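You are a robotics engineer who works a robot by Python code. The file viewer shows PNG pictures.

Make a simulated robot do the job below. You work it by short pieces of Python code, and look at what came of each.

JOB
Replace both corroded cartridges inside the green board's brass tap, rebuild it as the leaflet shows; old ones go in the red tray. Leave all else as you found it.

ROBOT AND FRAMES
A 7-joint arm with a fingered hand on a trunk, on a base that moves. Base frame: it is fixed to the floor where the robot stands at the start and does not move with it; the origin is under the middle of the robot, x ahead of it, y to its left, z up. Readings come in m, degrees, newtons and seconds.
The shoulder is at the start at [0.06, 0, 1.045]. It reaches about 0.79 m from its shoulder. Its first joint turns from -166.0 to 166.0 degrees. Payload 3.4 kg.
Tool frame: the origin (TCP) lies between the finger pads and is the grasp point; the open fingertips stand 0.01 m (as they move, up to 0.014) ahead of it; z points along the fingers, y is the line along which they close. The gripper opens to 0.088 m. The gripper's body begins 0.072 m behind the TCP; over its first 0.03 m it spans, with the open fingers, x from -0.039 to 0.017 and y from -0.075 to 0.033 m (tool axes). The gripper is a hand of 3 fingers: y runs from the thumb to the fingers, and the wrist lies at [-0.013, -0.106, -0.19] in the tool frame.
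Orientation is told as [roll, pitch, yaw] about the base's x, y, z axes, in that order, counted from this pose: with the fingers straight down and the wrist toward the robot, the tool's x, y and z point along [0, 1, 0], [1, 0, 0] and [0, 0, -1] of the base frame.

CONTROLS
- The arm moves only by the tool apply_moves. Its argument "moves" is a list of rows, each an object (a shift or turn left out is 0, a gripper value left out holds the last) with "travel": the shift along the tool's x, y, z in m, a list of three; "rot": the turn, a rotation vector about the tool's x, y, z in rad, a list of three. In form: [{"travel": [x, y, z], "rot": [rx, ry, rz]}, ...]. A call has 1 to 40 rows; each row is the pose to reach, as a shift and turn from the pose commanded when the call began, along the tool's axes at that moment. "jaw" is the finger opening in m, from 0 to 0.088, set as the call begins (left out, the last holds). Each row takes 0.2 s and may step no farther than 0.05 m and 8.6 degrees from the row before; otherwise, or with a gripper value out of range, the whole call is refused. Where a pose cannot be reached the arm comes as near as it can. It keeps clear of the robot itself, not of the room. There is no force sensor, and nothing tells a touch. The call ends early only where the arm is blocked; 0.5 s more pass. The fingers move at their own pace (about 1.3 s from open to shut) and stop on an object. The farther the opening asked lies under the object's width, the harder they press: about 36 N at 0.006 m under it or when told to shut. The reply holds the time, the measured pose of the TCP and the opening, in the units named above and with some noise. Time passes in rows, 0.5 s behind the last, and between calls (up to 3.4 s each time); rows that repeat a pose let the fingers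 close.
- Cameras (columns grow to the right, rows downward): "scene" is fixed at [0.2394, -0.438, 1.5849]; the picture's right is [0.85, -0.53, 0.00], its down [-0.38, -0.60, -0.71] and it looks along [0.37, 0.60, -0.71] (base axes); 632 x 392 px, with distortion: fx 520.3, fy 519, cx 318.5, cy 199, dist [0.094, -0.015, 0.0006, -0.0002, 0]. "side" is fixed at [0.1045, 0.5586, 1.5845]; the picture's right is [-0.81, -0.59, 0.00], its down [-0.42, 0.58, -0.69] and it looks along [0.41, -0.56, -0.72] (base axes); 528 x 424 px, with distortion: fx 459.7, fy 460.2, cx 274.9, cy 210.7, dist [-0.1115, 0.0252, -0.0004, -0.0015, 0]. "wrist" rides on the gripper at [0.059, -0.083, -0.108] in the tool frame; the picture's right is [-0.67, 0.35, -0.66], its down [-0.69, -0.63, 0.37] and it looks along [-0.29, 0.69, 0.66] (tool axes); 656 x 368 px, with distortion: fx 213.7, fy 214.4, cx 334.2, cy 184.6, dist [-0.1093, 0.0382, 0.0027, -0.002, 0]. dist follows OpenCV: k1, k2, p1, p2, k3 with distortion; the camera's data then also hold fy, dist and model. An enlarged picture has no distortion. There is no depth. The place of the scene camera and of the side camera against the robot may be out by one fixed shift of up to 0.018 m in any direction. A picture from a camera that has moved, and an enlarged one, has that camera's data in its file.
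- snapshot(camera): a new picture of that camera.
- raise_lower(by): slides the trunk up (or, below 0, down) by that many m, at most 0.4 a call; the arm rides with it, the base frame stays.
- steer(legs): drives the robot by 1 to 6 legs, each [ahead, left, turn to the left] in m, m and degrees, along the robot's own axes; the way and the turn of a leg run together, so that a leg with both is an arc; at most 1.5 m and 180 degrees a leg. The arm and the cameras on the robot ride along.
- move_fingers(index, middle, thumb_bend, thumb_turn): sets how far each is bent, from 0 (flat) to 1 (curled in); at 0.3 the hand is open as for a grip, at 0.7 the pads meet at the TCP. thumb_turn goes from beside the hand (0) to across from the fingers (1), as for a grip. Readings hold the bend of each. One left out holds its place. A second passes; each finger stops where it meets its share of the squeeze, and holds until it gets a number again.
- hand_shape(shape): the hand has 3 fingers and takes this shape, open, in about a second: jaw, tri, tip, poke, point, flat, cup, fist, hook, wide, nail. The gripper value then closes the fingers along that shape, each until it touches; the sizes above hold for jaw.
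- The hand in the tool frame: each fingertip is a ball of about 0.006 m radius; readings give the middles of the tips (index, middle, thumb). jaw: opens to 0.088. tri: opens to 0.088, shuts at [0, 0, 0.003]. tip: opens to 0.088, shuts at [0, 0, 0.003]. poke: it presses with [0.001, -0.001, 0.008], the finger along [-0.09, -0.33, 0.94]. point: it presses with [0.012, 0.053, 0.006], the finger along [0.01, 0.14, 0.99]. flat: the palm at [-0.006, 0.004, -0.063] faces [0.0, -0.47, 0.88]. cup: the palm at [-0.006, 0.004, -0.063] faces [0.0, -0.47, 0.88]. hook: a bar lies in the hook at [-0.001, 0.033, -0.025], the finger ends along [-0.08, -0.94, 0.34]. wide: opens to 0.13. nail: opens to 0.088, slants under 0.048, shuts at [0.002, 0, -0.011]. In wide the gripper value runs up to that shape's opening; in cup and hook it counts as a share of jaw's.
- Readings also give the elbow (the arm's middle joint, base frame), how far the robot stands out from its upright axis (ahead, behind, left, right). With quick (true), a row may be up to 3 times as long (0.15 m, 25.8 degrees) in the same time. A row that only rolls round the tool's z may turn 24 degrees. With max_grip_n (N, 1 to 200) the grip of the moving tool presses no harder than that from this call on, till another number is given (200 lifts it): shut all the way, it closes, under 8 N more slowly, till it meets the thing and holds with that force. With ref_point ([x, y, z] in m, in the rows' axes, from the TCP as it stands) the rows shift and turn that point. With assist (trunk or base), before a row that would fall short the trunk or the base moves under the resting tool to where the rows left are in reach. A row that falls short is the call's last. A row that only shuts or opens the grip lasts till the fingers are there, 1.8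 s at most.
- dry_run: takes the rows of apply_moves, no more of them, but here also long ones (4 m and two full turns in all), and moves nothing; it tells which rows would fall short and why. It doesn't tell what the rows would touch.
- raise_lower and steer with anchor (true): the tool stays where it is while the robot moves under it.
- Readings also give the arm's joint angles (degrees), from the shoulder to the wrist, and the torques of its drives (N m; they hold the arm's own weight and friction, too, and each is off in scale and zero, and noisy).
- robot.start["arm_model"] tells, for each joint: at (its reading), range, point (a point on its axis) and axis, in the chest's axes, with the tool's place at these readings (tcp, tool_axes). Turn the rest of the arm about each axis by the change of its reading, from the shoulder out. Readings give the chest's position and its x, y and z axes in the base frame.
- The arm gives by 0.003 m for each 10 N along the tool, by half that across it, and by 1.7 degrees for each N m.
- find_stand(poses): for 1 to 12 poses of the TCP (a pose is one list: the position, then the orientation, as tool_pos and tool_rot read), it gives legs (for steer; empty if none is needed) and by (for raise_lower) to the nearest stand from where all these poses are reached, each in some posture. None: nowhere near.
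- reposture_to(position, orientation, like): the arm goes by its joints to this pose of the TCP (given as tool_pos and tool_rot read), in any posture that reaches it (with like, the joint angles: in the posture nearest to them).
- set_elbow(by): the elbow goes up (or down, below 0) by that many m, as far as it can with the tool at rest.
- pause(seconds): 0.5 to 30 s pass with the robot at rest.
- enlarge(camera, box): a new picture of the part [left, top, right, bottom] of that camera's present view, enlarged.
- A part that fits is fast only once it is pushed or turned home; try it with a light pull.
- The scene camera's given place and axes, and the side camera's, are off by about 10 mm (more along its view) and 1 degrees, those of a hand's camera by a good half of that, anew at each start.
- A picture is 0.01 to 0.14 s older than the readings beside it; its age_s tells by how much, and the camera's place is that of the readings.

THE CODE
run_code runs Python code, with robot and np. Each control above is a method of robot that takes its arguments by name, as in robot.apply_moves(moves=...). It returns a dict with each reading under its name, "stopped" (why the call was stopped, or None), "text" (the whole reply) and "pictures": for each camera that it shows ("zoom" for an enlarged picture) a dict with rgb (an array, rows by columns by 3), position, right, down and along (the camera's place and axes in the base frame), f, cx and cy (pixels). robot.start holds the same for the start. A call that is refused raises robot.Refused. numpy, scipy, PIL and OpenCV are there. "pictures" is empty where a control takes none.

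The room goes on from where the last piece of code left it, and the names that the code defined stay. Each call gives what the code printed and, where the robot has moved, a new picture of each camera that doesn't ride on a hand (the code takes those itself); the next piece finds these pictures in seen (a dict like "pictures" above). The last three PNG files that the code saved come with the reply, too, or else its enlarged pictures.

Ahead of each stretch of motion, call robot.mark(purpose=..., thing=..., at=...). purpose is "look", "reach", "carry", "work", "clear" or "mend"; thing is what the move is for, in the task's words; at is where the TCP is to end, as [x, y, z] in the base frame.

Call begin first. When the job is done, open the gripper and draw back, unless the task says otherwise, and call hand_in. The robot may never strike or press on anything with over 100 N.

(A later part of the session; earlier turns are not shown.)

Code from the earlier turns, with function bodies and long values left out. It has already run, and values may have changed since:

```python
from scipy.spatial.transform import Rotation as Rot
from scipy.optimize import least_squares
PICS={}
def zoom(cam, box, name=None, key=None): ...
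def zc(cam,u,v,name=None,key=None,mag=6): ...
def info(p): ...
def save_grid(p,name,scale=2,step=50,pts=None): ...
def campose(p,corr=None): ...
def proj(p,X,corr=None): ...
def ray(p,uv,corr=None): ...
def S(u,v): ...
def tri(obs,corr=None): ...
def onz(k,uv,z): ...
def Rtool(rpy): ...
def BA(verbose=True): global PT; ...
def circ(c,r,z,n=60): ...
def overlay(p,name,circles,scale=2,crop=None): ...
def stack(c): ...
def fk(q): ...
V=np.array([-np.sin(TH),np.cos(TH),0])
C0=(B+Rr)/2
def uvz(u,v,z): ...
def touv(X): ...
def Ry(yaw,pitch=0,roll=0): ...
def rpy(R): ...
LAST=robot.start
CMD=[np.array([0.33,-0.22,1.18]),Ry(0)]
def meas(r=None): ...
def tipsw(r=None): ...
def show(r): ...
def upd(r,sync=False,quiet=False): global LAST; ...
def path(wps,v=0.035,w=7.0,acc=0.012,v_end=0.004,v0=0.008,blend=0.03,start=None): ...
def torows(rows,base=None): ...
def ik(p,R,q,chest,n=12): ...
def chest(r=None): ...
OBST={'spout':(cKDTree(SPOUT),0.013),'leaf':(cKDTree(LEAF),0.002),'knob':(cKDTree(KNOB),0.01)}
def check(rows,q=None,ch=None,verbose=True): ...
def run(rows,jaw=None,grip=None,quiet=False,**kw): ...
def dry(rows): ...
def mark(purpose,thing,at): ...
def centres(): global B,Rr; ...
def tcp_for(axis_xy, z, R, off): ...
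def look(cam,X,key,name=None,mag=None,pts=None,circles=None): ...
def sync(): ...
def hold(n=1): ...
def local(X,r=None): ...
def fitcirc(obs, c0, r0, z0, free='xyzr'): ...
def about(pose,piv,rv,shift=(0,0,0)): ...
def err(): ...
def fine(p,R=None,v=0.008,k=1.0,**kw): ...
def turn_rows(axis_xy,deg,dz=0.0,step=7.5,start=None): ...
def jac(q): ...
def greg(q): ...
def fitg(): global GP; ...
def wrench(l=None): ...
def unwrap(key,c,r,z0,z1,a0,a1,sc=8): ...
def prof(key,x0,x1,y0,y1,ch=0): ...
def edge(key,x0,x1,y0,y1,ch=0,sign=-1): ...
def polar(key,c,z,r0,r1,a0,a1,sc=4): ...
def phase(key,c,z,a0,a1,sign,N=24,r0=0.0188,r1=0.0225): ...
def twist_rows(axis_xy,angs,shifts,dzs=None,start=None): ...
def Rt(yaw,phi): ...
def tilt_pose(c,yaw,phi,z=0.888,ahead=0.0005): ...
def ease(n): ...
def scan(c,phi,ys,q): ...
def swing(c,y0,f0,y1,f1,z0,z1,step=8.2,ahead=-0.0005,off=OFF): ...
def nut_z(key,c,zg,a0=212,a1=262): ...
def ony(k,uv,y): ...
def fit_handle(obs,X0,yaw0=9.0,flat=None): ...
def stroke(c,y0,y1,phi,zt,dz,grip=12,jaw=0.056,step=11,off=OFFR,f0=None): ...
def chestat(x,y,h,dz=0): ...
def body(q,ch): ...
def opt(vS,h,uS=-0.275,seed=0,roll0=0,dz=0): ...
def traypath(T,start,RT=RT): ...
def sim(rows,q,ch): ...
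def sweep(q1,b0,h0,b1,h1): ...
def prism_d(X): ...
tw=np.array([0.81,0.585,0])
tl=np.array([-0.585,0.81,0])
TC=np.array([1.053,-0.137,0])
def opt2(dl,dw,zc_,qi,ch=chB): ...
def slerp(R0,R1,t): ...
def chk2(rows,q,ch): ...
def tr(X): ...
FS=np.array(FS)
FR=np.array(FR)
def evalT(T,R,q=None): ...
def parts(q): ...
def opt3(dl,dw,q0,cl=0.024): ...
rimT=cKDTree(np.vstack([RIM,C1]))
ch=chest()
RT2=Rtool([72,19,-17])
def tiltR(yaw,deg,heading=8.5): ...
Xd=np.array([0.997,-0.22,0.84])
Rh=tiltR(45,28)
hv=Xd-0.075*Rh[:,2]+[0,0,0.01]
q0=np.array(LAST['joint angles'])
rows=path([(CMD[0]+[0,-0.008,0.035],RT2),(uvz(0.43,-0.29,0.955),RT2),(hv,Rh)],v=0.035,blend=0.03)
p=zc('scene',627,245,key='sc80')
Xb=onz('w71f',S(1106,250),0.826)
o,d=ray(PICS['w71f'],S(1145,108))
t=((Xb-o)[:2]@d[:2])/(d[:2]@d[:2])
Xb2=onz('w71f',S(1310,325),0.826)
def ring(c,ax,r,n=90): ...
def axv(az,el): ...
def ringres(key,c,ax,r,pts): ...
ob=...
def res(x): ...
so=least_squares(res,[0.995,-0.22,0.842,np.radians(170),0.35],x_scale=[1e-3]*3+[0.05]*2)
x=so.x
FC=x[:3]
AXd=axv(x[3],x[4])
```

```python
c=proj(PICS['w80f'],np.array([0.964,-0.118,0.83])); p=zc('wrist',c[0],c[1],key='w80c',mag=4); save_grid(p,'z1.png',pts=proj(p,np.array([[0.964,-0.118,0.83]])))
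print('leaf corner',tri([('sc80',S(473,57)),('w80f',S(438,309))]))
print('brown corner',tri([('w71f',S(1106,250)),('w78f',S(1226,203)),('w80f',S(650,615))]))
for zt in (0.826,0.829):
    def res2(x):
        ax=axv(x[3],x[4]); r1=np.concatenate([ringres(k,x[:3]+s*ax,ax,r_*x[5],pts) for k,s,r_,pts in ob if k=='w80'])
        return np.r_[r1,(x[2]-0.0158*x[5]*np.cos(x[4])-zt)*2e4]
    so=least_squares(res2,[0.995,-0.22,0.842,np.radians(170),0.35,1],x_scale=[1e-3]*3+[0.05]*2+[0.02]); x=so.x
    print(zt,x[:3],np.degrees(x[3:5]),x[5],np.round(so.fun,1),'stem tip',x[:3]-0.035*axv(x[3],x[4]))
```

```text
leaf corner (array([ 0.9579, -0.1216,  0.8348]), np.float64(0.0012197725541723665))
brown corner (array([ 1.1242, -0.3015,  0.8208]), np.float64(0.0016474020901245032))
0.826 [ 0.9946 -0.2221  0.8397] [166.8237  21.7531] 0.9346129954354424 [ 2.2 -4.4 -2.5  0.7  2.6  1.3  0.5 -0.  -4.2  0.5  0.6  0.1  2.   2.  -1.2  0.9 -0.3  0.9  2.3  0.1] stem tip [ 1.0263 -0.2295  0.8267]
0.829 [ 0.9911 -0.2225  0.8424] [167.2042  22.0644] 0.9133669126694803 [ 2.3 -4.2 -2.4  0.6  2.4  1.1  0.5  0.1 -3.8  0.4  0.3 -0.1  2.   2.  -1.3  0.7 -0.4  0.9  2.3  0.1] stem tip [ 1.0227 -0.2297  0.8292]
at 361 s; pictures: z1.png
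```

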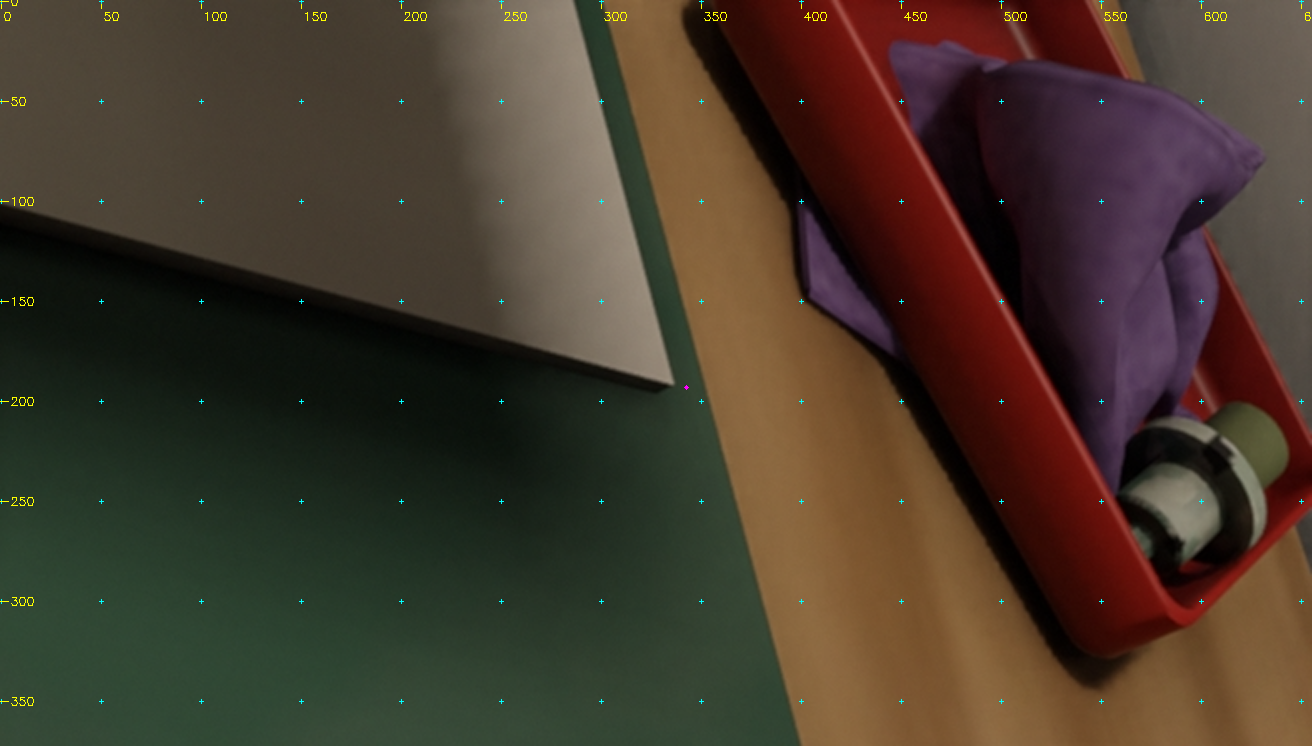

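```python
zt=0.8205
def res2(x):
    ax=axv(x[3],x[4]); r1=np.concatenate([ringres(k,x[:3]+s*ax,ax,r_*x[5],pts) for k,s,r_,pts in ob if k=='w80'])
    return np.r_[r1,(x[2]-0.0157*np.cos(x[4])-zt)*2e4]
so=least_squares(res2,[0.995,-0.22,0.842,np.radians(170),0.35,1],x_scale=[1e-3]*3+[0.05]*2+[0.02]); x=so.x
FC=x[:3]; AXd=axv(x[3],x[4]); print(FC,np.degrees(x[3:5]),x[5])
for uv in [(432,5),(520,355),(622,740)]: print('board edge',touv(onz('w80',S(*uv),0.83)))
print('flange',touv(FC),'stub end',touv(FC+0.0195*AXd))
BROWN=lambda X: np.array([np.hypot(max(0,touv(x)[1]+0.408),max(0,x[2]-0.895)) for x in X])
yaw0=np.degrees(x[3])-90
for yw,ph in [(yaw0,-14),(yaw0,-18),(yaw0,-22),(yaw0-10,-14),(yaw0-10,-18)]:
    R=Rt(yw,ph); Gc=FC+0.011*AXd; p=Gc-R@[-0.002,0,0.003]
    q,e,_=ik(p,R,np.array(LAST['joint angles']),chest(),n=60); _,_,P,Cc,rr=body(q,chest())
    tips=p+np.array([[0.005,0.012,0.003],[-0.009,0.012,0.003],[0,-0.014,0.003]])@R.T
    print(round(yw),ph,np.round(R[:,2],2),np.round(q),round(e,4),'brown',np.round((BROWN(Cc)-rr).min(),3),'leaf',np.round((prism_d(Cc)-rr).min(),3),'tip z',tips[:,2],'along',(tips-FC)@AXd)
```

```text
[ 1.0008 -0.2212  0.8351] [166.1918  21.2532] 0.9714098898114653
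board edge [ 0.3631 -0.2633  0.83  ]
board edge [ 0.3621 -0.3072  0.83  ]
board edge [ 0.3619 -0.3514  0.83  ]
flange [ 0.3807 -0.3157  0.8351] stub end [ 0.3639 -0.3088  0.8422]
76 -14 [ 0.23 -0.06 -0.97] [ 16.  85.  27.  14.  10.  65. -92.] 0.0017 brown 0.038 leaf 0.045 tip z [0.8374 0.8408 0.8386] along [0.0167 0.0053 0.0126]
76 -18 [ 0.3  -0.07 -0.95] [ 22.  75.  30.  36.   8.  52. -96.] 0.0001 brown 0.035 leaf 0.043 tip z [0.837  0.8413 0.8385] along [0.0164 0.0056 0.0125]
76 -22 [ 0.36 -0.09 -0.93] [ 25.  71.  34.  47.   7.  43. -99.] 0.0 brown 0.032 leaf 0.041 tip z [0.8365 0.8417 0.8384] along [0.0161 0.0059 0.0125]
66 -14 [ 0.22 -0.1  -0.97] [ 19.  72.  23.  39.  14.  48. -86.] 0.0001 brown 0.049 leaf 0.049 tip z [0.8374 0.8408 0.8386] along [0.0147 0.0034 0.0149]
66 -18 [ 0.28 -0.12 -0.95] [ 22.  68.  25.  49.  12.  40. -88.] 0.0 brown 0.051 leaf 0.046 tip z [0.837  0.8413 0.8385] along [0.0144 0.0037 0.0148]
at 361 s; pictures: none, as the robot has not moved
```

```python
Rp=Rt(76,-18); Gc=FC+0.0115*AXd; pg=Gc-Rp@[-0.002,0,0.003]
q0=np.array(LAST['joint angles'])
rows=path([(pg+[-0.012,0,0.05],slerp(CMD[1],Rp,0.9)),(pg+[0,0,0.024],Rp)],v=0.025); qg=chk2(rows,q0,chest())
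cm=Rp.T@(FC-0.003*AXd-pg); stemt=Rp.T@(FC-0.034*AXd-pg); print(cm,stemt)
def opt4(dl,dw,q0,cl=0.02,solid=True):
    def parts2(q):
        p,R,P,Cc,rr=body(q,ch); F=p+FS@R.T
        d=(prism_d(Cc) if solid else OBST['leaf'][0].query(Cc)[0]-0.003)-rr
        return p,R,d,rimT.query(np.vstack([F,p+R@cm,p+R@stemt]))[0]-np.r_[FR,0.016,0.004]-0.002,np.r_[Cc[5:,2]-rr[5:],F[:,2]-FR]
    def res(q):
        p,R,d,dr,zz=parts2(q); c=p+R@cm
        return np.r_[((c-TC)@tl-dl)*300,((c-TC)@tw-dw)*300,(c[2]-0.84)*60,np.clip(cl-d,0,None)*600,np.clip(0.004-dr,0,None)*1000,np.clip(0.838-zz,0,None)*1000,max(0,22-q[3])*0.5,(q[2]-qg[2])*0.1,(q-qg)*0.003]
    so=least_squares(res,q0); q=so.x; p,R,d,dr,zz=parts2(q)
    print(dl,round(so.cost,1),np.round(q),'tcp',tr(p),'c',tr(p+R@cm),'stem',tr(p+R@stemt),np.round(rpy(R)),'leaf',round(d.min(),3),d.argmin(),'rim',round(dr.min(),3),dr.argmin(),round(zz.min(),3)); return q,p,R
for dl,dw in ((0.04,0.058),(0.05,0.05)):
    for qi in ([9,85,28,24,60,35,-130],[9,85,28,24,60,30,-90],[9,85,24,24,45,28,14]): o=opt4(dl,dw,np.array(qi,float))
r=run(rows,jaw=0.04)
p=look('wrist',FC,'w81','z2.png',mag=4,circles=[ring(FC,AXd,0.0153,24),ring(FC+0.0195*AXd,AXd,0.0085,16)])
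```

```text
prism (0.043, 5, 3) q [ 24.  73.  36.  37.   1.  53. -92.] e 0.0
[-0.0132  0.      0.0122] [-0.0372  0.0001  0.0318]
0.04 12.3 [  12.   90.   36.   21.   59.   43. -143.] tcp [0.0462 0.0355 0.9005] c [0.0346 0.0492 0.9012] stem [0.0139 0.0721 0.904 ] [-45. -34.  87.] leaf 0.019 7 rim 0.021 15 0.85
0.04 12.3 [  12.   90.   36.   21.   59.   43. -143.] tcp [0.0462 0.0355 0.9005] c [0.0346 0.0492 0.9012] stem [0.0139 0.0721 0.904 ] [-45. -34.  87.] leaf 0.019 7 rim 0.021 15 0.85
0.04 2.1 [10. 93. 36. 22. 61. 21. -9.] tcp [0.0303 0.0492 0.8851] c [0.0388 0.0558 0.8708] stem [0.0529 0.0659 0.8451] [ 82.  14. -22.] leaf 0.02 7 rim 0.004 9 0.853
0.05 12.1 [  12.   88.   36.   21.   53.   45. -132.] tcp [0.0548 0.0294 0.9052] c [0.0437 0.0435 0.904 ] stem [0.0238 0.0672 0.9035] [-38. -35.  85.] leaf 0.018 6 rim 0.03 15 0.868
0.05 12.1 [  12.   88.   36.   21.   53.   45. -132.] tcp [0.0548 0.0294 0.9052] c [0.0437 0.0435 0.904 ] stem [0.0238 0.0672 0.9035] [-38. -35.  85.] leaf 0.018 6 rim 0.03 15 0.868
0.05 2.0 [10. 90. 36. 22. 39. 24. 10.] tcp [0.0405 0.0447 0.887 ] c [0.0491 0.0492 0.8718] stem [0.0631 0.0554 0.8449] [ 76.  17. -19.] leaf 0.02 9 rim 0.004 10 0.861
t 362.8 stop None pos [ 0.9873 -0.218   0.8675] rot [-18.1, 0.2, 76.0] err mm [-0.3 -0.   2. ] w 0.0395
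  tips [[0.0053, 0.0258, 0.0037], [-0.0087, 0.0249, 0.0047], [0.0001, -0.0269, 0.0027]] q [23.6, 72.7, 36.5, 37.2, 1.0, 52.8, -91.9] tq [0.66, -15.0, 2.5, -4.08, 0.4, -0.28, 0.1] elbow [0.6055, -0.3279, 1.0946]
at 363 s; pictures: scene, side, z2.png
```

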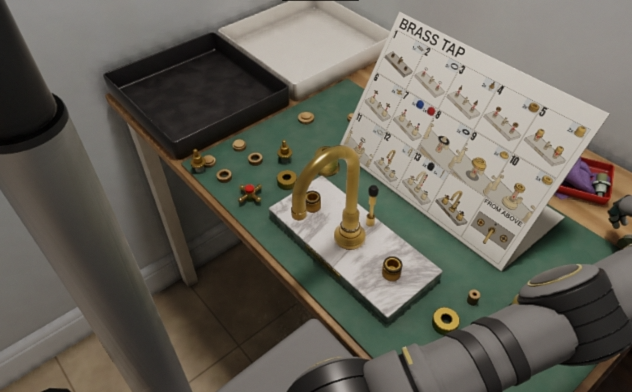

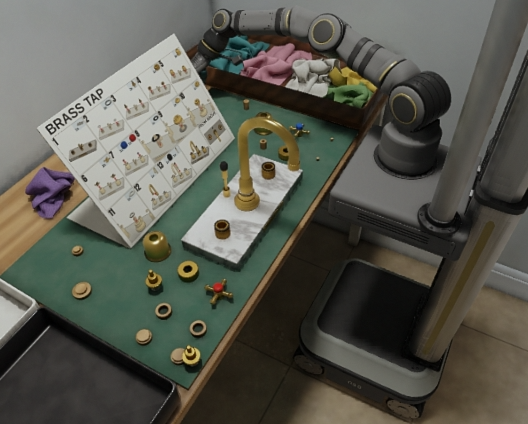

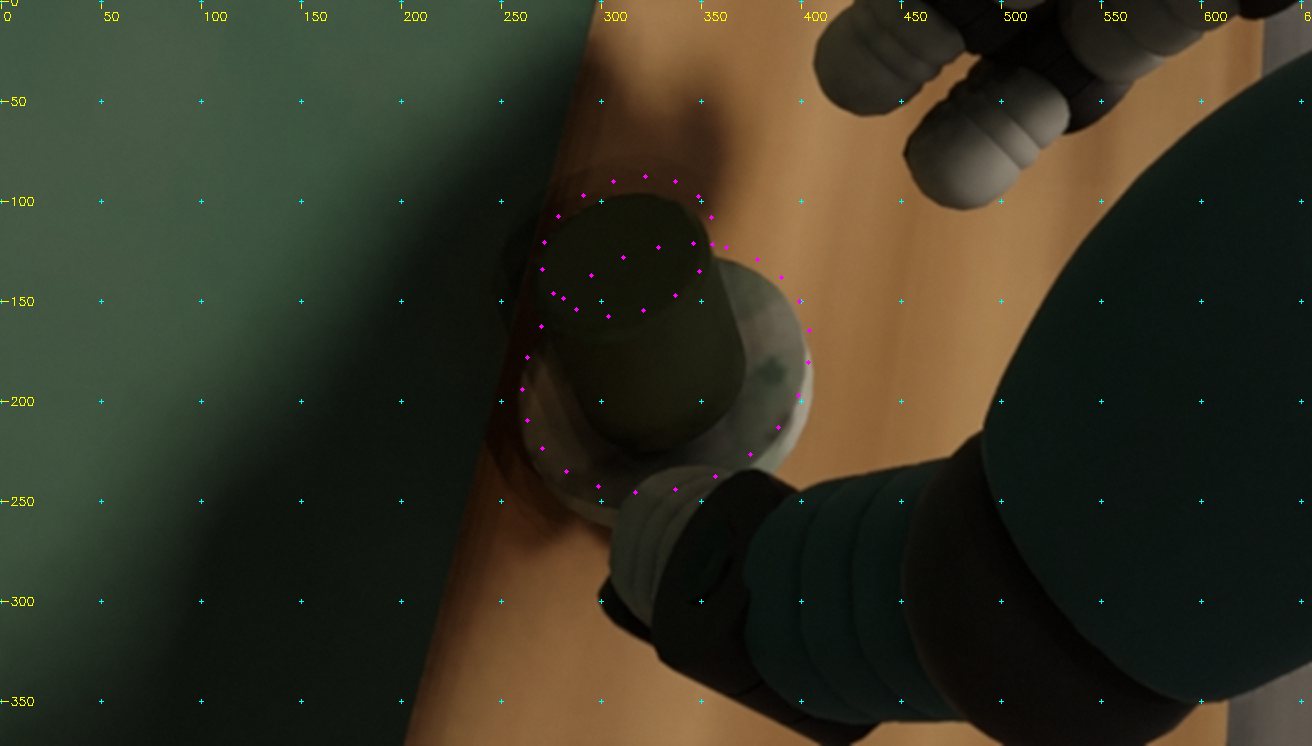

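```python
ob2=[o for o in ob if o[0]=='w80']+[('w81',0.0195,0.0087,[(640,194),(690,208),(709,243),(690,295),(640,328),(600,335),(555,320),(538,275),(560,228),(600,202)]),
  ('w81',0,0.0158,[(730,260),(775,285),(800,330),(802,385),(775,445),(600,505),(548,470),(524,410),(530,360)])]
def res3(x):
    ax=axv(x[3],x[4]); return np.concatenate([ringres(k,x[:3]+(x[7] if s else 0)*ax,ax,x[6] if s else x[5],pts) for k,s,r_,pts in ob2])
so=least_squares(res3,np.r_[FC,np.radians([166,21]),0.0155,0.0087,0.0195],x_scale=[1e-3]*3+[0.05]*2+[1e-3]*3); x=so.x
print(x[:3],np.degrees(x[3:5]),x[5:],np.round(so.fun,1))
FC2=x[:3]; AX2=axv(x[3],x[4]); pg2=FC2+0.0115*AX2-Rp@[-0.002,0,0.003]; print(pg,pg2)
```

```text
[ 1.0059 -0.2206  0.8309] [167.1814  21.6426] [0.0157 0.0088 0.0204] [ 3.3 -1.7  0.9  3.8  4.8  2.2  0.2 -1.3 -6.8  2.9  0.9 -1.9 -2.1 -3.  -5.  -0.6  0.7  3.7  5.6 -2.3 -2.5 -3.6 -3.2 -1.4  1.7  5.3  3.3  1.5 -0.8  1.4  0.
 -4.6 -4.7 -1.1  2.9  0.6  0.1  2.4]
[ 0.9876 -0.218   0.8415] [ 0.9927 -0.2176  0.8374]
at 363 s; pictures: none, as the robot has not moved
```

```python
pg=np.array([0.9918,-0.2177,0.8385]); w0=wrench()
r=run(path([(pg-err()*[1,1,0.7],Rp)],v=0.01,v0=0.005,v_end=0.002),jaw=0.034); print(w0,wrench(),tipsw())
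p=look('wrist',FC2,'w82','z1.png',mag=4)
r=run(hold(),jaw=0.0,grip=10); print(wrench(),tipsw())
p=look('wrist',FC2,'w82b','z2.png',mag=4)
```

```text
t 364.2 stop None pos [ 0.9925 -0.2168  0.8381] rot [-18.1, 0.1, 75.9] err mm [0.4 0.9 1. ] w 0.0333
  tips [[0.005, 0.024, 0.0034], [-0.0092, 0.0219, 0.0035], [0.0001, -0.0235, 0.0021]] q [21.7, 78.0, 36.2, 31.8, 0.8, 52.8, -93.4] tq [-0.01, -13.17, 1.28, -3.74, 0.03, -0.14, 0.06] elbow [0.6124, -0.3192, 1.0688]
[-1.71  0.1   0.5   0.03 -0.38 -0.19] [ 1.87 -0.01 -2.28 -0.15  0.3   0.06] [[ 0.9948 -0.1926  0.8333]
 [ 1.0074 -0.198   0.8376]
 [ 0.9873 -0.2397  0.8361]]
t 365.5 stop None pos [ 0.9927 -0.2173  0.838 ] rot [-18.2, 0.2, 75.9] err mm [0.6 0.4 0.9] w 0.0167
  tips [[0.0055, 0.0068, 0.0044], [-0.0091, 0.0153, 0.0029], [-0.0007, -0.0193, 0.0025]] q [21.7, 78.0, 36.1, 31.7, 0.8, 52.8, -93.4] tq [-0.21, -12.97, 2.0, -3.48, 0.29, -0.06, 0.04] elbow [0.6103, -0.3165, 1.07]
[ 1.29  0.47 -2.33  0.1   0.09  0.14] [[ 0.9906 -0.2098  0.8321]
 [ 1.0057 -0.2048  0.838 ]
 [ 0.9894 -0.2364  0.8359]]
at 365 s; pictures: scene, side, z1.png, z2.png
```

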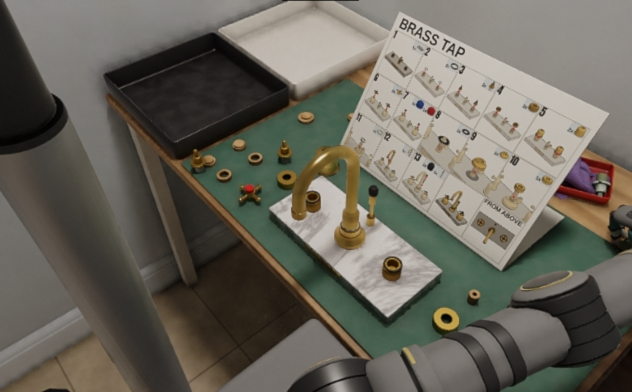

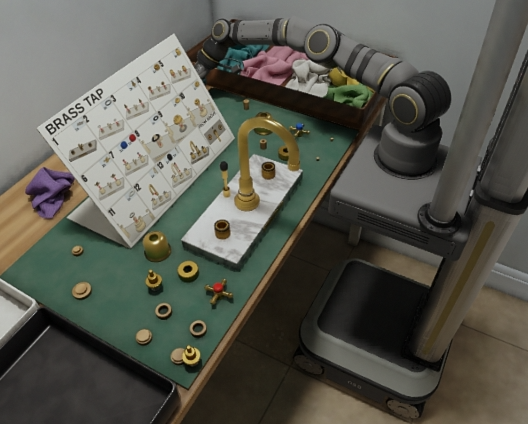

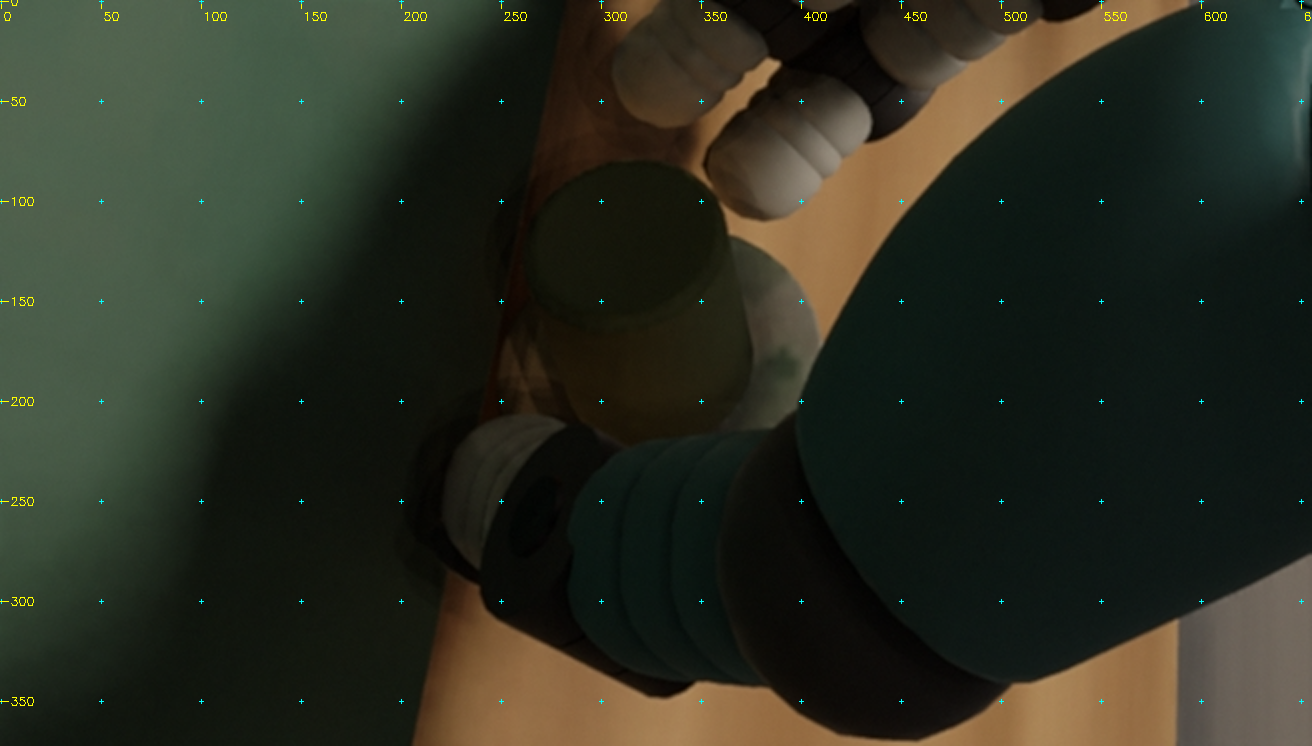

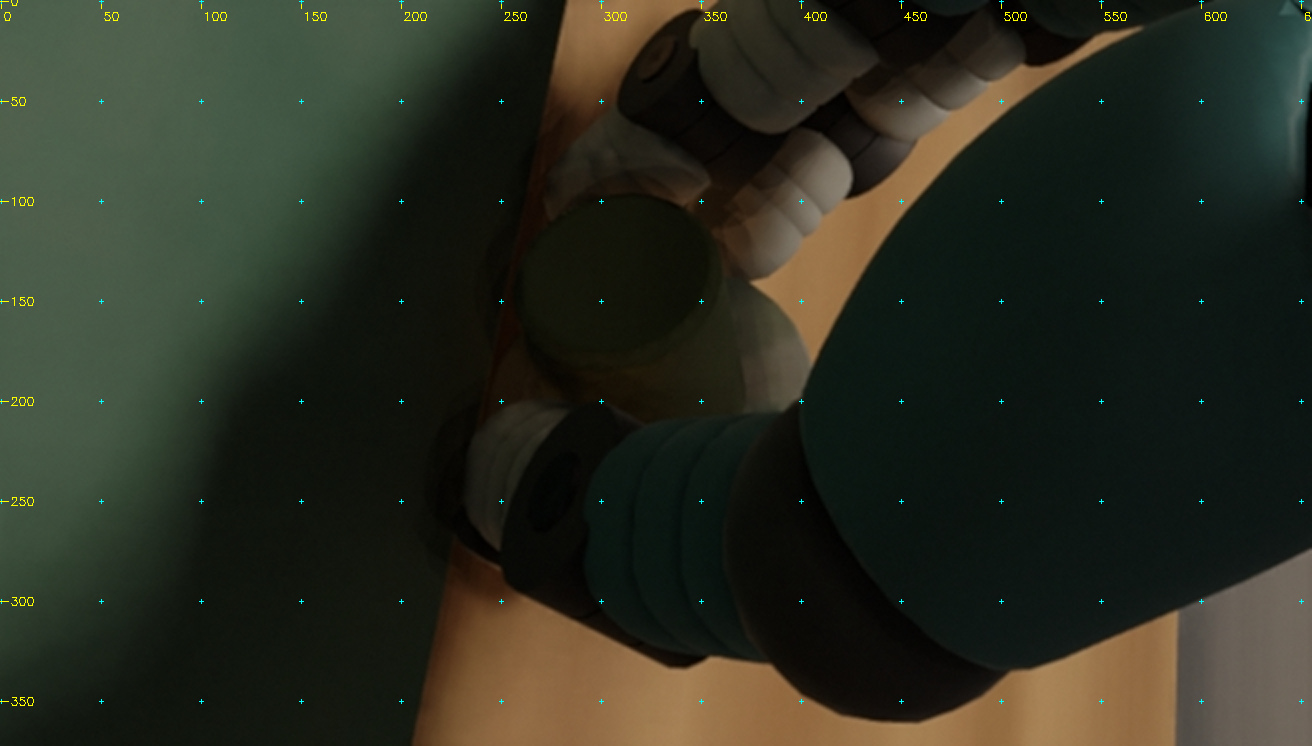

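```python
s=robot.snapshot(camera='wrist'); print({k:v for k,v in s.items() if k not in ('pictures',)})
p=look('wrist',FC2,'w83','z2.png',mag=4)
p=zc('scene',627,245,key='sc83'); save_grid(p,'z3.png')
```

```text
{'stopped': None, 'text': 'taken', 'taken': ''}
at 365 s; pictures: z2.png, z3.png
```

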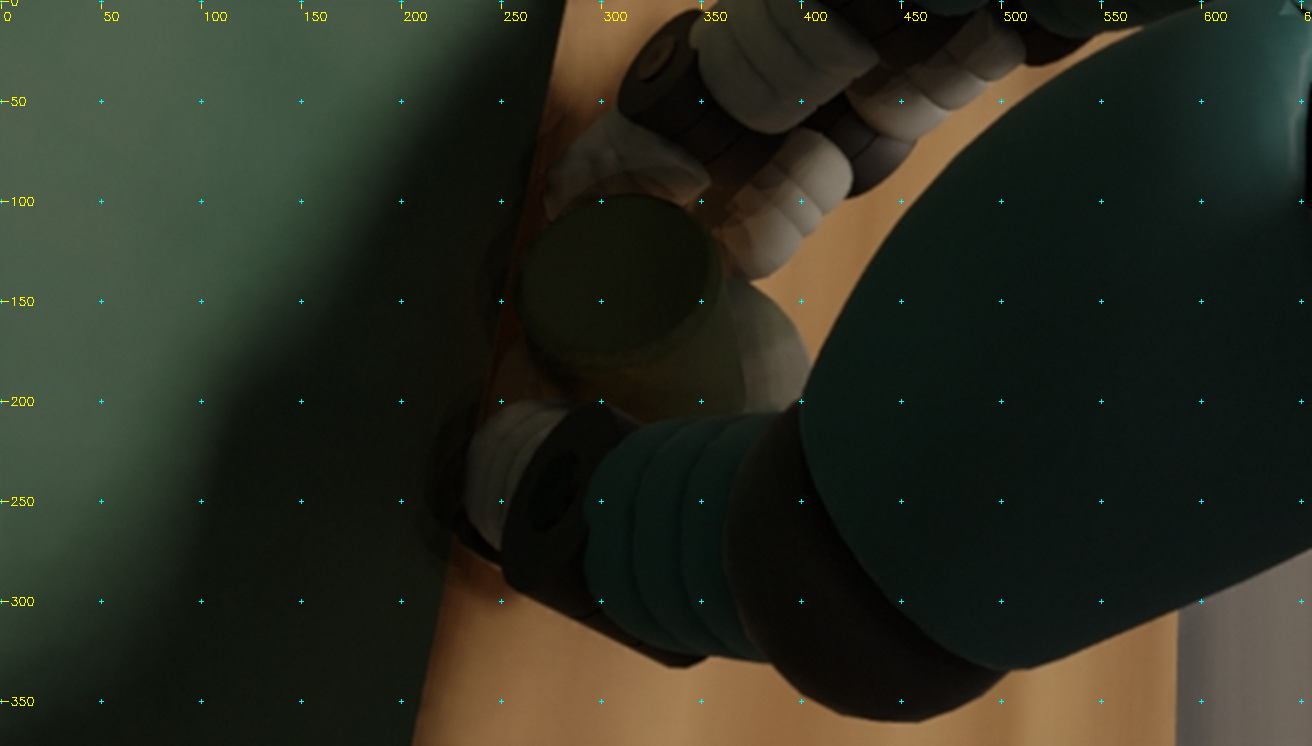

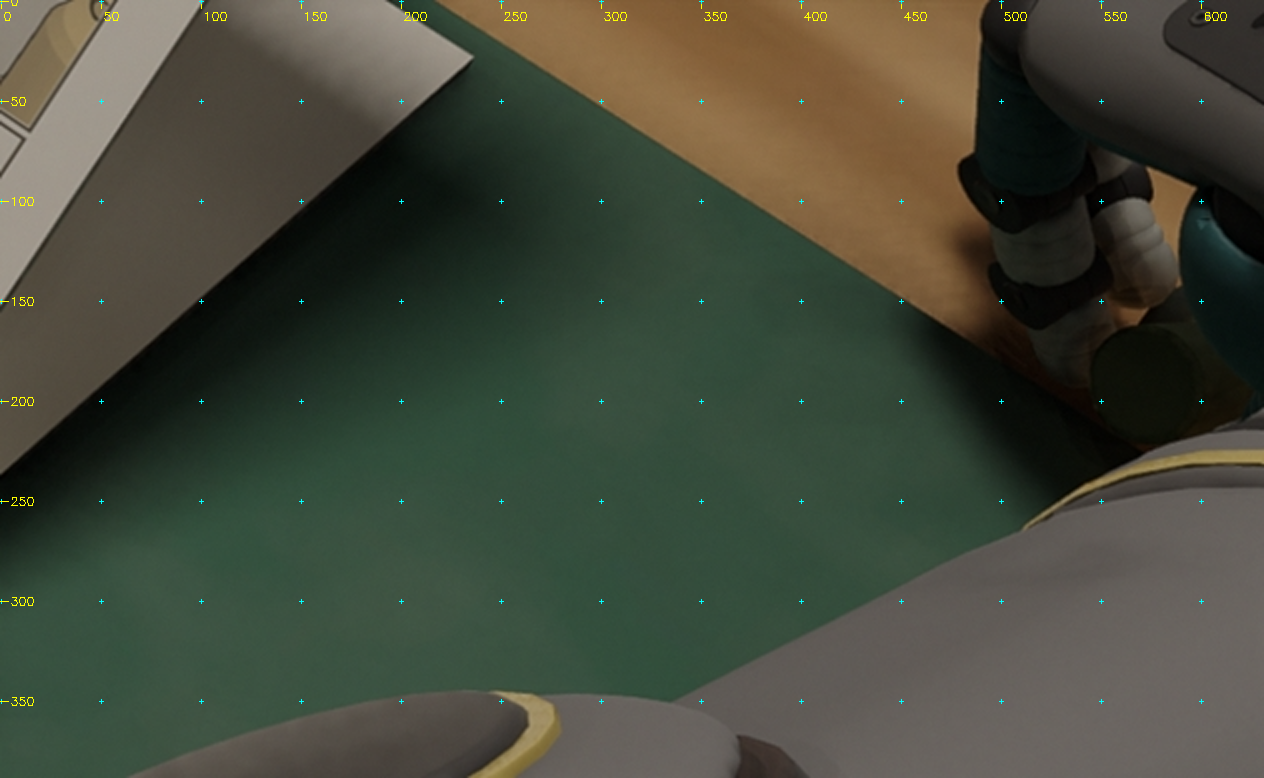

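```python
r=run(hold(3)); print(wrench())
p=look('wrist',FC2,'w84a','z1.png',mag=4)
r=run(path([(CMD[0]+[0,0,0.007],Rp)],v=0.003,v0=0.002,v_end=0.002)); print(wrench(),tipsw())
p=look('wrist',FC2+[0,0,0.007],'w84','z2.png',mag=4)
p=zc('scene',627,245,key='sc84'); save_grid(p,'z3.png')
```

```text
t 366.7 stop None pos [ 0.9915 -0.2172  0.8384] rot [-17.9, -0.1, 75.9] err mm [-0.6  0.5  1.3] w 0.0041
  tips [[0.0053, 0.0009, 0.0021], [-0.0091, 0.0085, 0.0027], [-0.0001, -0.0114, 0.0025]] q [21.7, 78.2, 36.2, 31.7, 0.9, 52.8, -93.5] tq [0.01, -14.82, 2.14, -4.31, 0.31, -0.11, 0.02] elbow [0.6103, -0.3165, 1.07]
[ 0.48  0.16  0.69 -0.08  0.13  0.09]
t 368.1 stop None pos [ 0.9915 -0.2166  0.8443] rot [-17.9, -0.1, 75.9] err mm [-0.6  1.1  0.2] w 0.0001
  tips [[0.0053, 0.0009, 0.0021], [-0.0091, 0.0021, 0.0013], [-0.0015, -0.0034, 0.0019]] q [21.8, 77.3, 36.2, 32.1, 0.9, 53.2, -93.0] tq [0.38, -15.6, 2.31, -4.06, 0.33, -0.22, 0.04] elbow [0.6109, -0.3181, 1.075]
[-1.72  0.44  1.12 -0.15 -0.3  -0.16] [[ 0.9875 -0.2146  0.8407]
 [ 1.0008 -0.2168  0.8459]
 [ 0.9926 -0.2204  0.8429]]
at 368 s; pictures: scene, side, z1.png, z2.png, z3.png
```

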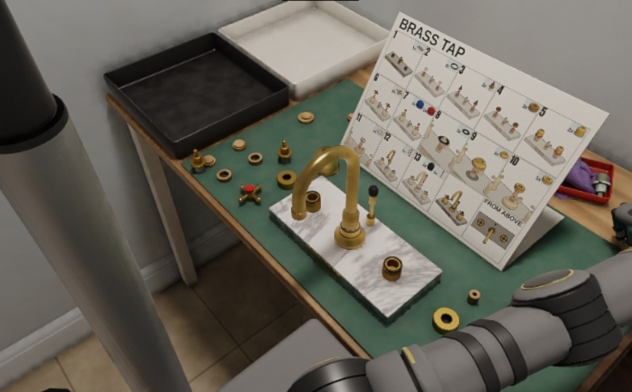

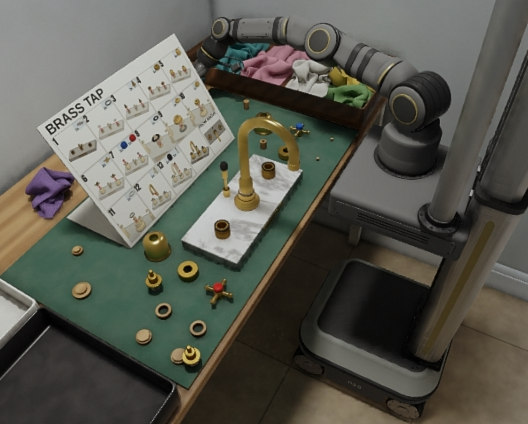

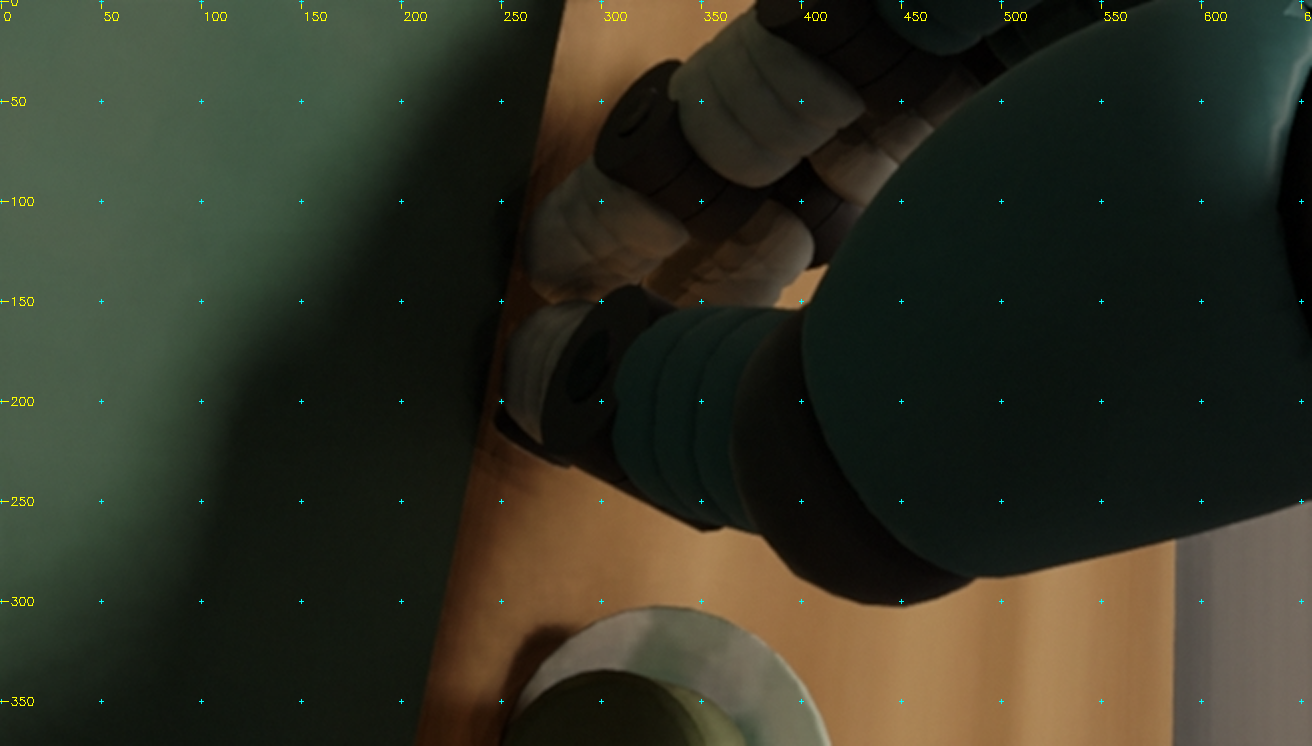

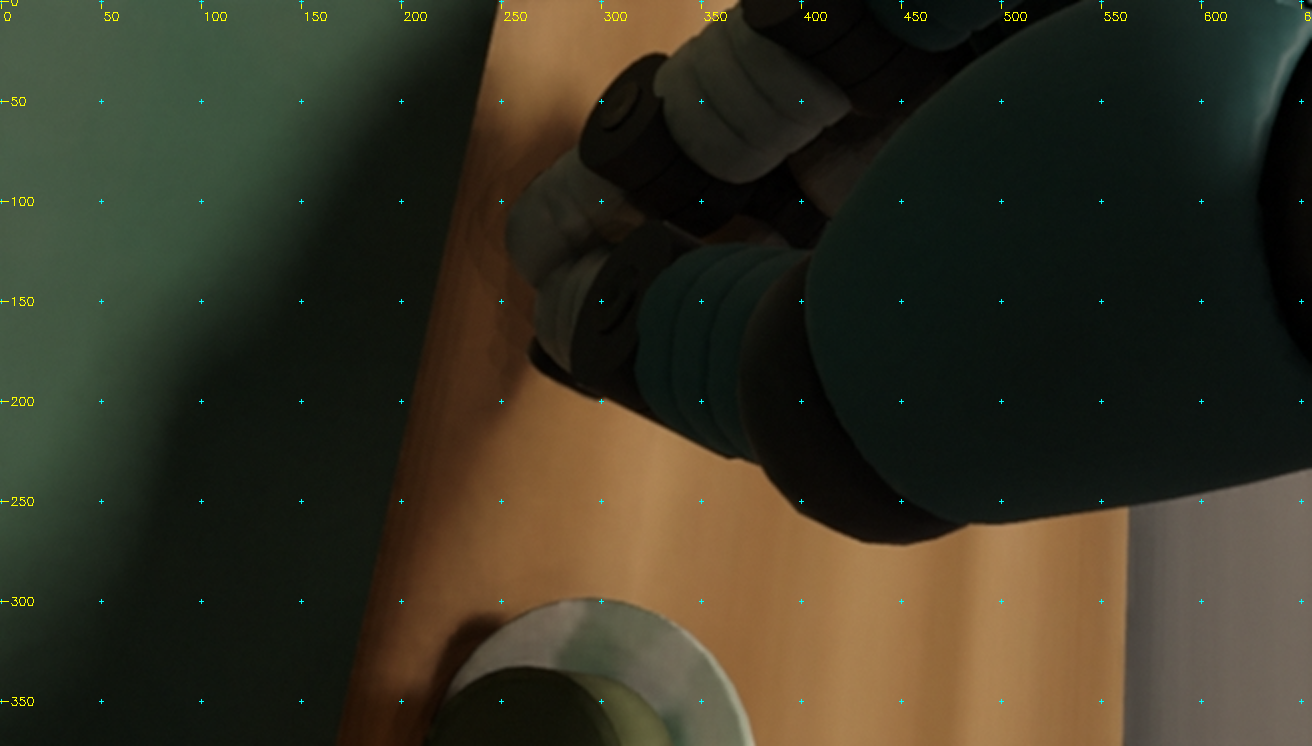

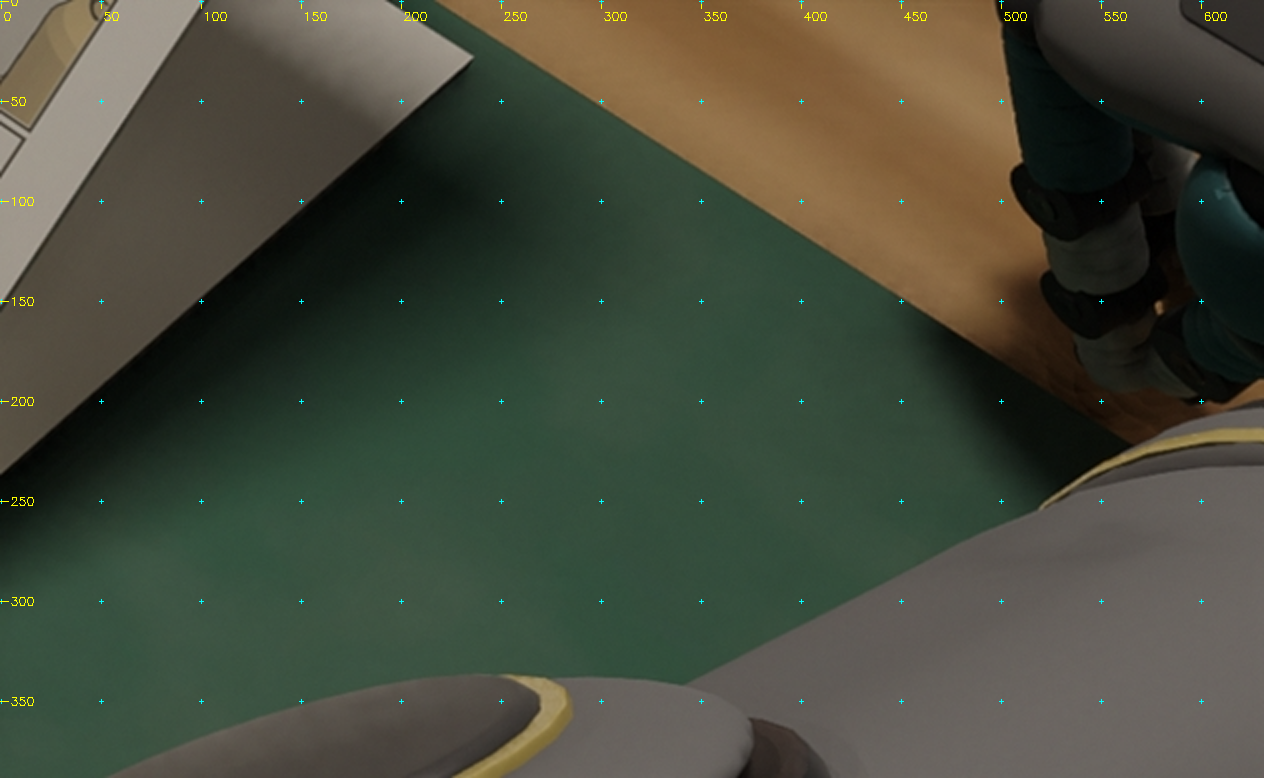

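```python
p=robot.snapshot(camera='wrist')['pictures']['wrist']; p['cam']='wrist'; PICS['w85f']=p; save_grid(p,'z1.png')
p=zc('wrist',300,300,key='w85',mag=3); save_grid(p,'z2.png')
```

```text
at 368 s; pictures: z1.png, z2.png
```

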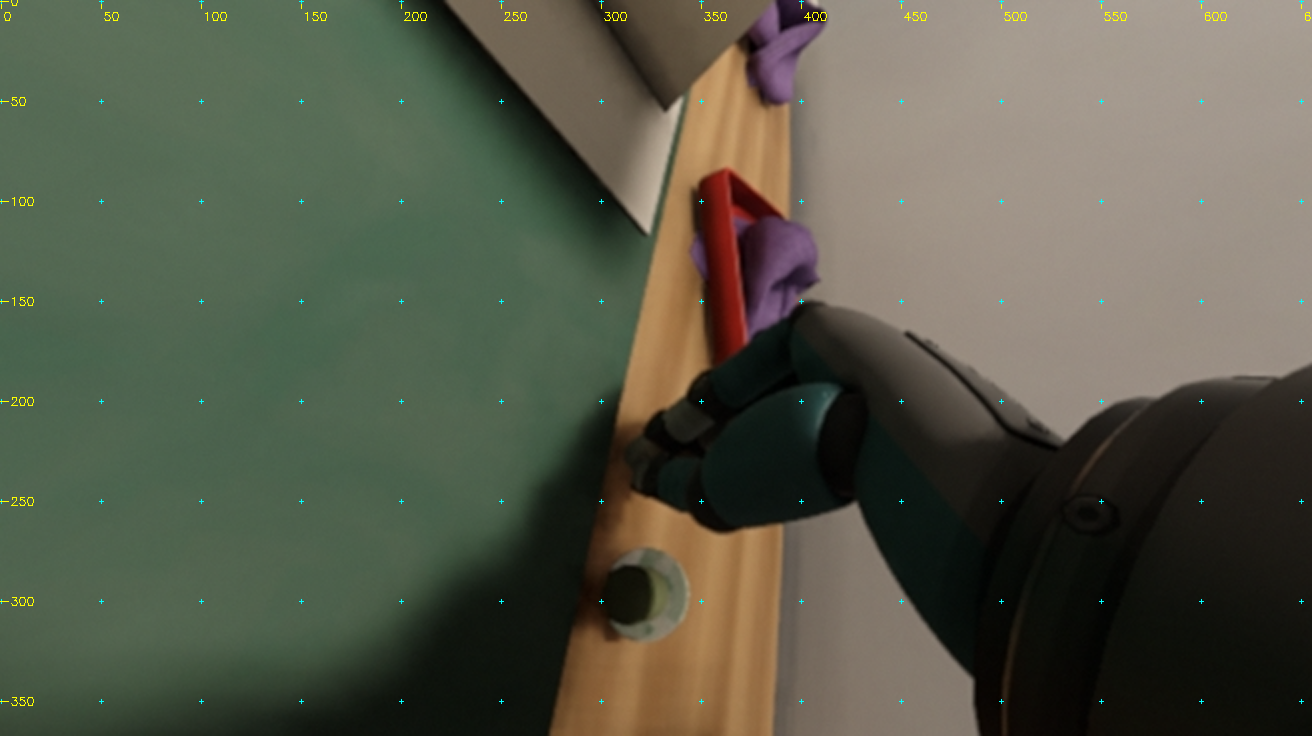

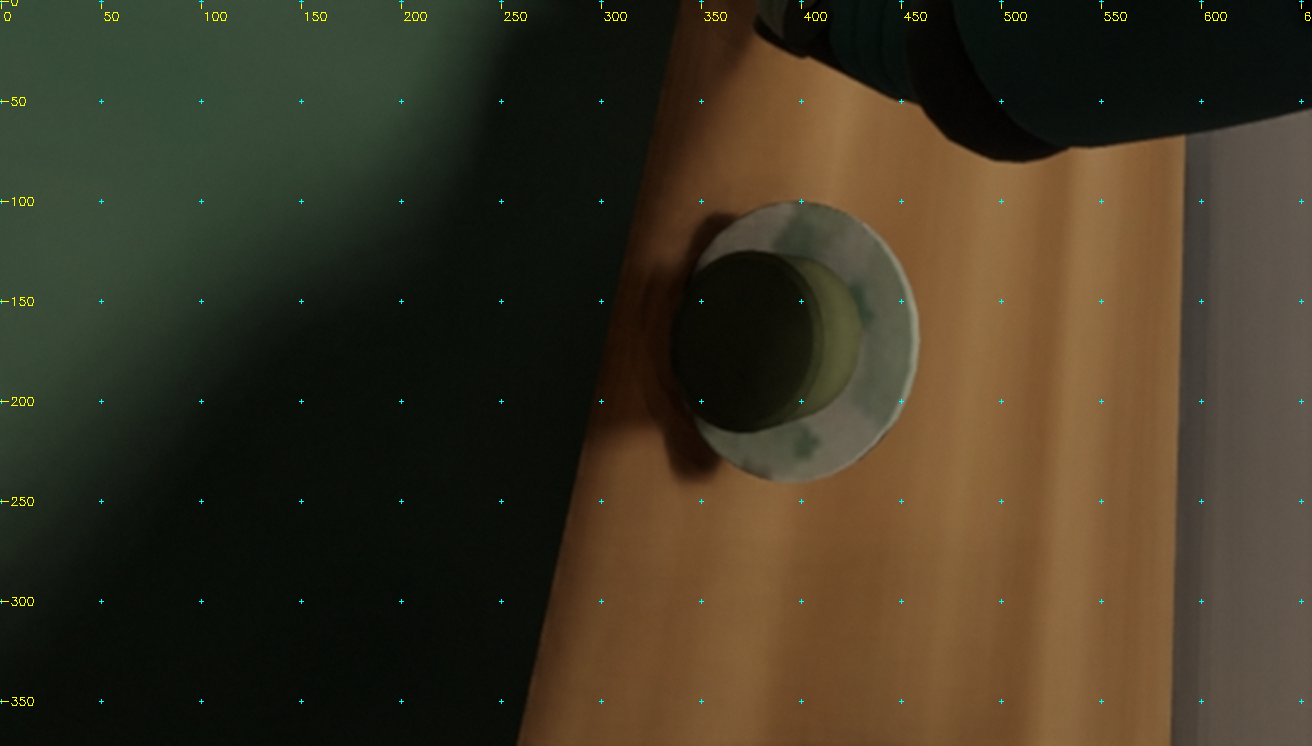

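```python
ob3=[('w85',0,0.0157,[(800,202),(860,222),(900,270),(912,340),(893,415),(845,467),(790,482),(735,462),(702,425),(705,255),(745,215)]),
     ('w85',0.0204,0.0088,[(750,251),(795,268),(818,310),(820,360),(792,412),(742,432),(698,413),(673,365),(676,315),(705,267)])]
def res4(x):
    ax=axv(x[3],x[4]); return np.concatenate([ringres(k,x[:3]+s*ax,ax,r_,pts) for k,s,r_,pts in ob3])
so=least_squares(res4,np.r_[1.015,-0.255,0.831,np.radians([210,21])],x_scale=[1e-3]*3+[0.05]*2); x=so.x
FC3=x[:3]; AX3=axv(x[3],x[4]); print(FC3,np.degrees(x[3:]),np.round(so.fun,1),touv(FC3),'stub end',touv(FC3+0.0204*AX3),'stem tip',FC3-0.034*AX3,FC2-0.034*AX2)
def fk_fingers(): pass
print(robot.start.keys())
```

```text
[ 1.0189 -0.2556  0.8317] [191.1597  20.9592] [-1.1 -0.3  0.4 -2.7 -2.   0.1  1.4 -0.6 -2.6 -1.7  0.3  1.5  2.3  0.1  0.6  1.5  1.9  1.4  0.6 -0.1  1.9] [ 0.3935 -0.3524  0.8317] stub end [ 0.3745 -0.3533  0.839 ] stem tip [ 1.0501 -0.2495  0.8196] [ 1.0367 -0.2276  0.8184]
dict_keys(['stopped', 'text', 'time_s', 'tool_pos', 'tool_rot', 'grip_width', 'shape', 'bend', 'fingertips', 'joint angles', 'joint torques', 'elbow', 'trunk travel left (down, up)', 'robot x, y, heading', 'stands out', 'chest position', 'chest axes', 'pictures', 'arm_model'])
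at 368 s; pictures: none, as the robot has not moved
```

```python
def brown_d(X):
    Y=np.atleast_2d(X); v=(Y-C0)@V; return np.hypot(np.clip(v+0.408,0,None),np.clip(Y[:,2]-0.897,0,None))
def graspR(phi,psi):
    a=AX3; h=np.cross(a,[0,0,1.]); h/=np.linalg.norm(h)
    if h[1]<0: h=-h
    yaw=np.degrees(np.arctan2(h[1],h[0])); R=Rt(yaw,-phi); return Rot.from_rotvec(np.radians(psi)*a).as_matrix()@R
Gc=FC3+0.0105*AX3; print(Gc)
for phi in (30,36,42):
  for psi in (10,20,30):
    R=graspR(phi,psi); p=Gc-R@[0,0,0.003]
    q,e,_=ik(p,R,np.array(LAST['joint angles']),chest(),n=80); _,_,P,Cc,rr=body(q,chest()); F=p+FS@R.T
    print(phi,psi,np.round(rpy(R)),np.round(R[:,1],2),np.round(q),round(e,4),'brown',np.round((brown_d(Cc)-rr)[[4,6,7,9]],3),round((brown_d(F)-FR).min(),3),'leaf',np.round((prism_d(Cc)-rr).min(),3),'low',round((F[:,2]-FR).min(),3))
```

```text
[ 1.0093 -0.2575  0.8355]
30 10 [-30.   9. 105.] [-0.25  0.95 -0.16] [  22.   86.   41.   16.   -4.   70. -128.] 0.0449 brown [0.008 0.015 0.022 0.   ] 0.01 leaf 0.08 low 0.822
30 20 [-29.  19. 109.] [-0.3   0.9  -0.32] [  27.   73.   38.   41.  -10.   58. -128.] 0.0214 brown [0.017 0.029 0.034 0.015] 0.016 leaf 0.075 low 0.819
30 30 [-27.  28. 113.] [-0.34  0.82 -0.47] [  19.   77.   34.   29.  -15.   62. -129.] 0.0165 brown [0.023 0.039 0.046 0.029] 0.023 leaf 0.075 low 0.816
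36 10 [-36.   9. 105.] [-0.25  0.95 -0.16] [  19.   90.   43.    6.   -3.   71. -135.] 0.0081 brown [ 0.006  0.012  0.019 -0.01 ] 0.009 leaf 0.082 low 0.821
36 20 [-35.  19. 109.] [-0.3   0.9  -0.32] [  18.   87.   40.   12.   -7.   67. -136.] 0.0029 brown [0.012 0.023 0.029 0.005] 0.015 leaf 0.079 low 0.818
36 30 [-33.  28. 113.] [-0.34  0.82 -0.47] [  14.   88.   35.    7.  -12.   69. -138.] 0.0001 brown [0.019 0.033 0.039 0.018] 0.021 leaf 0.078 low 0.815
42 10 [-42.   9. 105.] [-0.25  0.95 -0.16] [  30.   82.   46.   31.   -1.   56. -141.] 0.0 brown [ 0.004  0.006  0.011 -0.023] 0.008 leaf 0.084 low 0.821
42 20 [-41.  19. 109.] [-0.3   0.9  -0.32] [  28.   79.   43.   35.   -5.   54. -142.] 0.0002 brown [ 0.01   0.016  0.02  -0.008] 0.013 leaf 0.082 low 0.818
42 30 [-39.  28. 113.] [-0.34  0.82 -0.47] [  26.   75.   39.   39.  -10.   51. -142.] 0.0 brown [0.016 0.027 0.03  0.007] 0.019 leaf 0.081 low 0.815
at 368 s; pictures: none, as the robot has not moved
```

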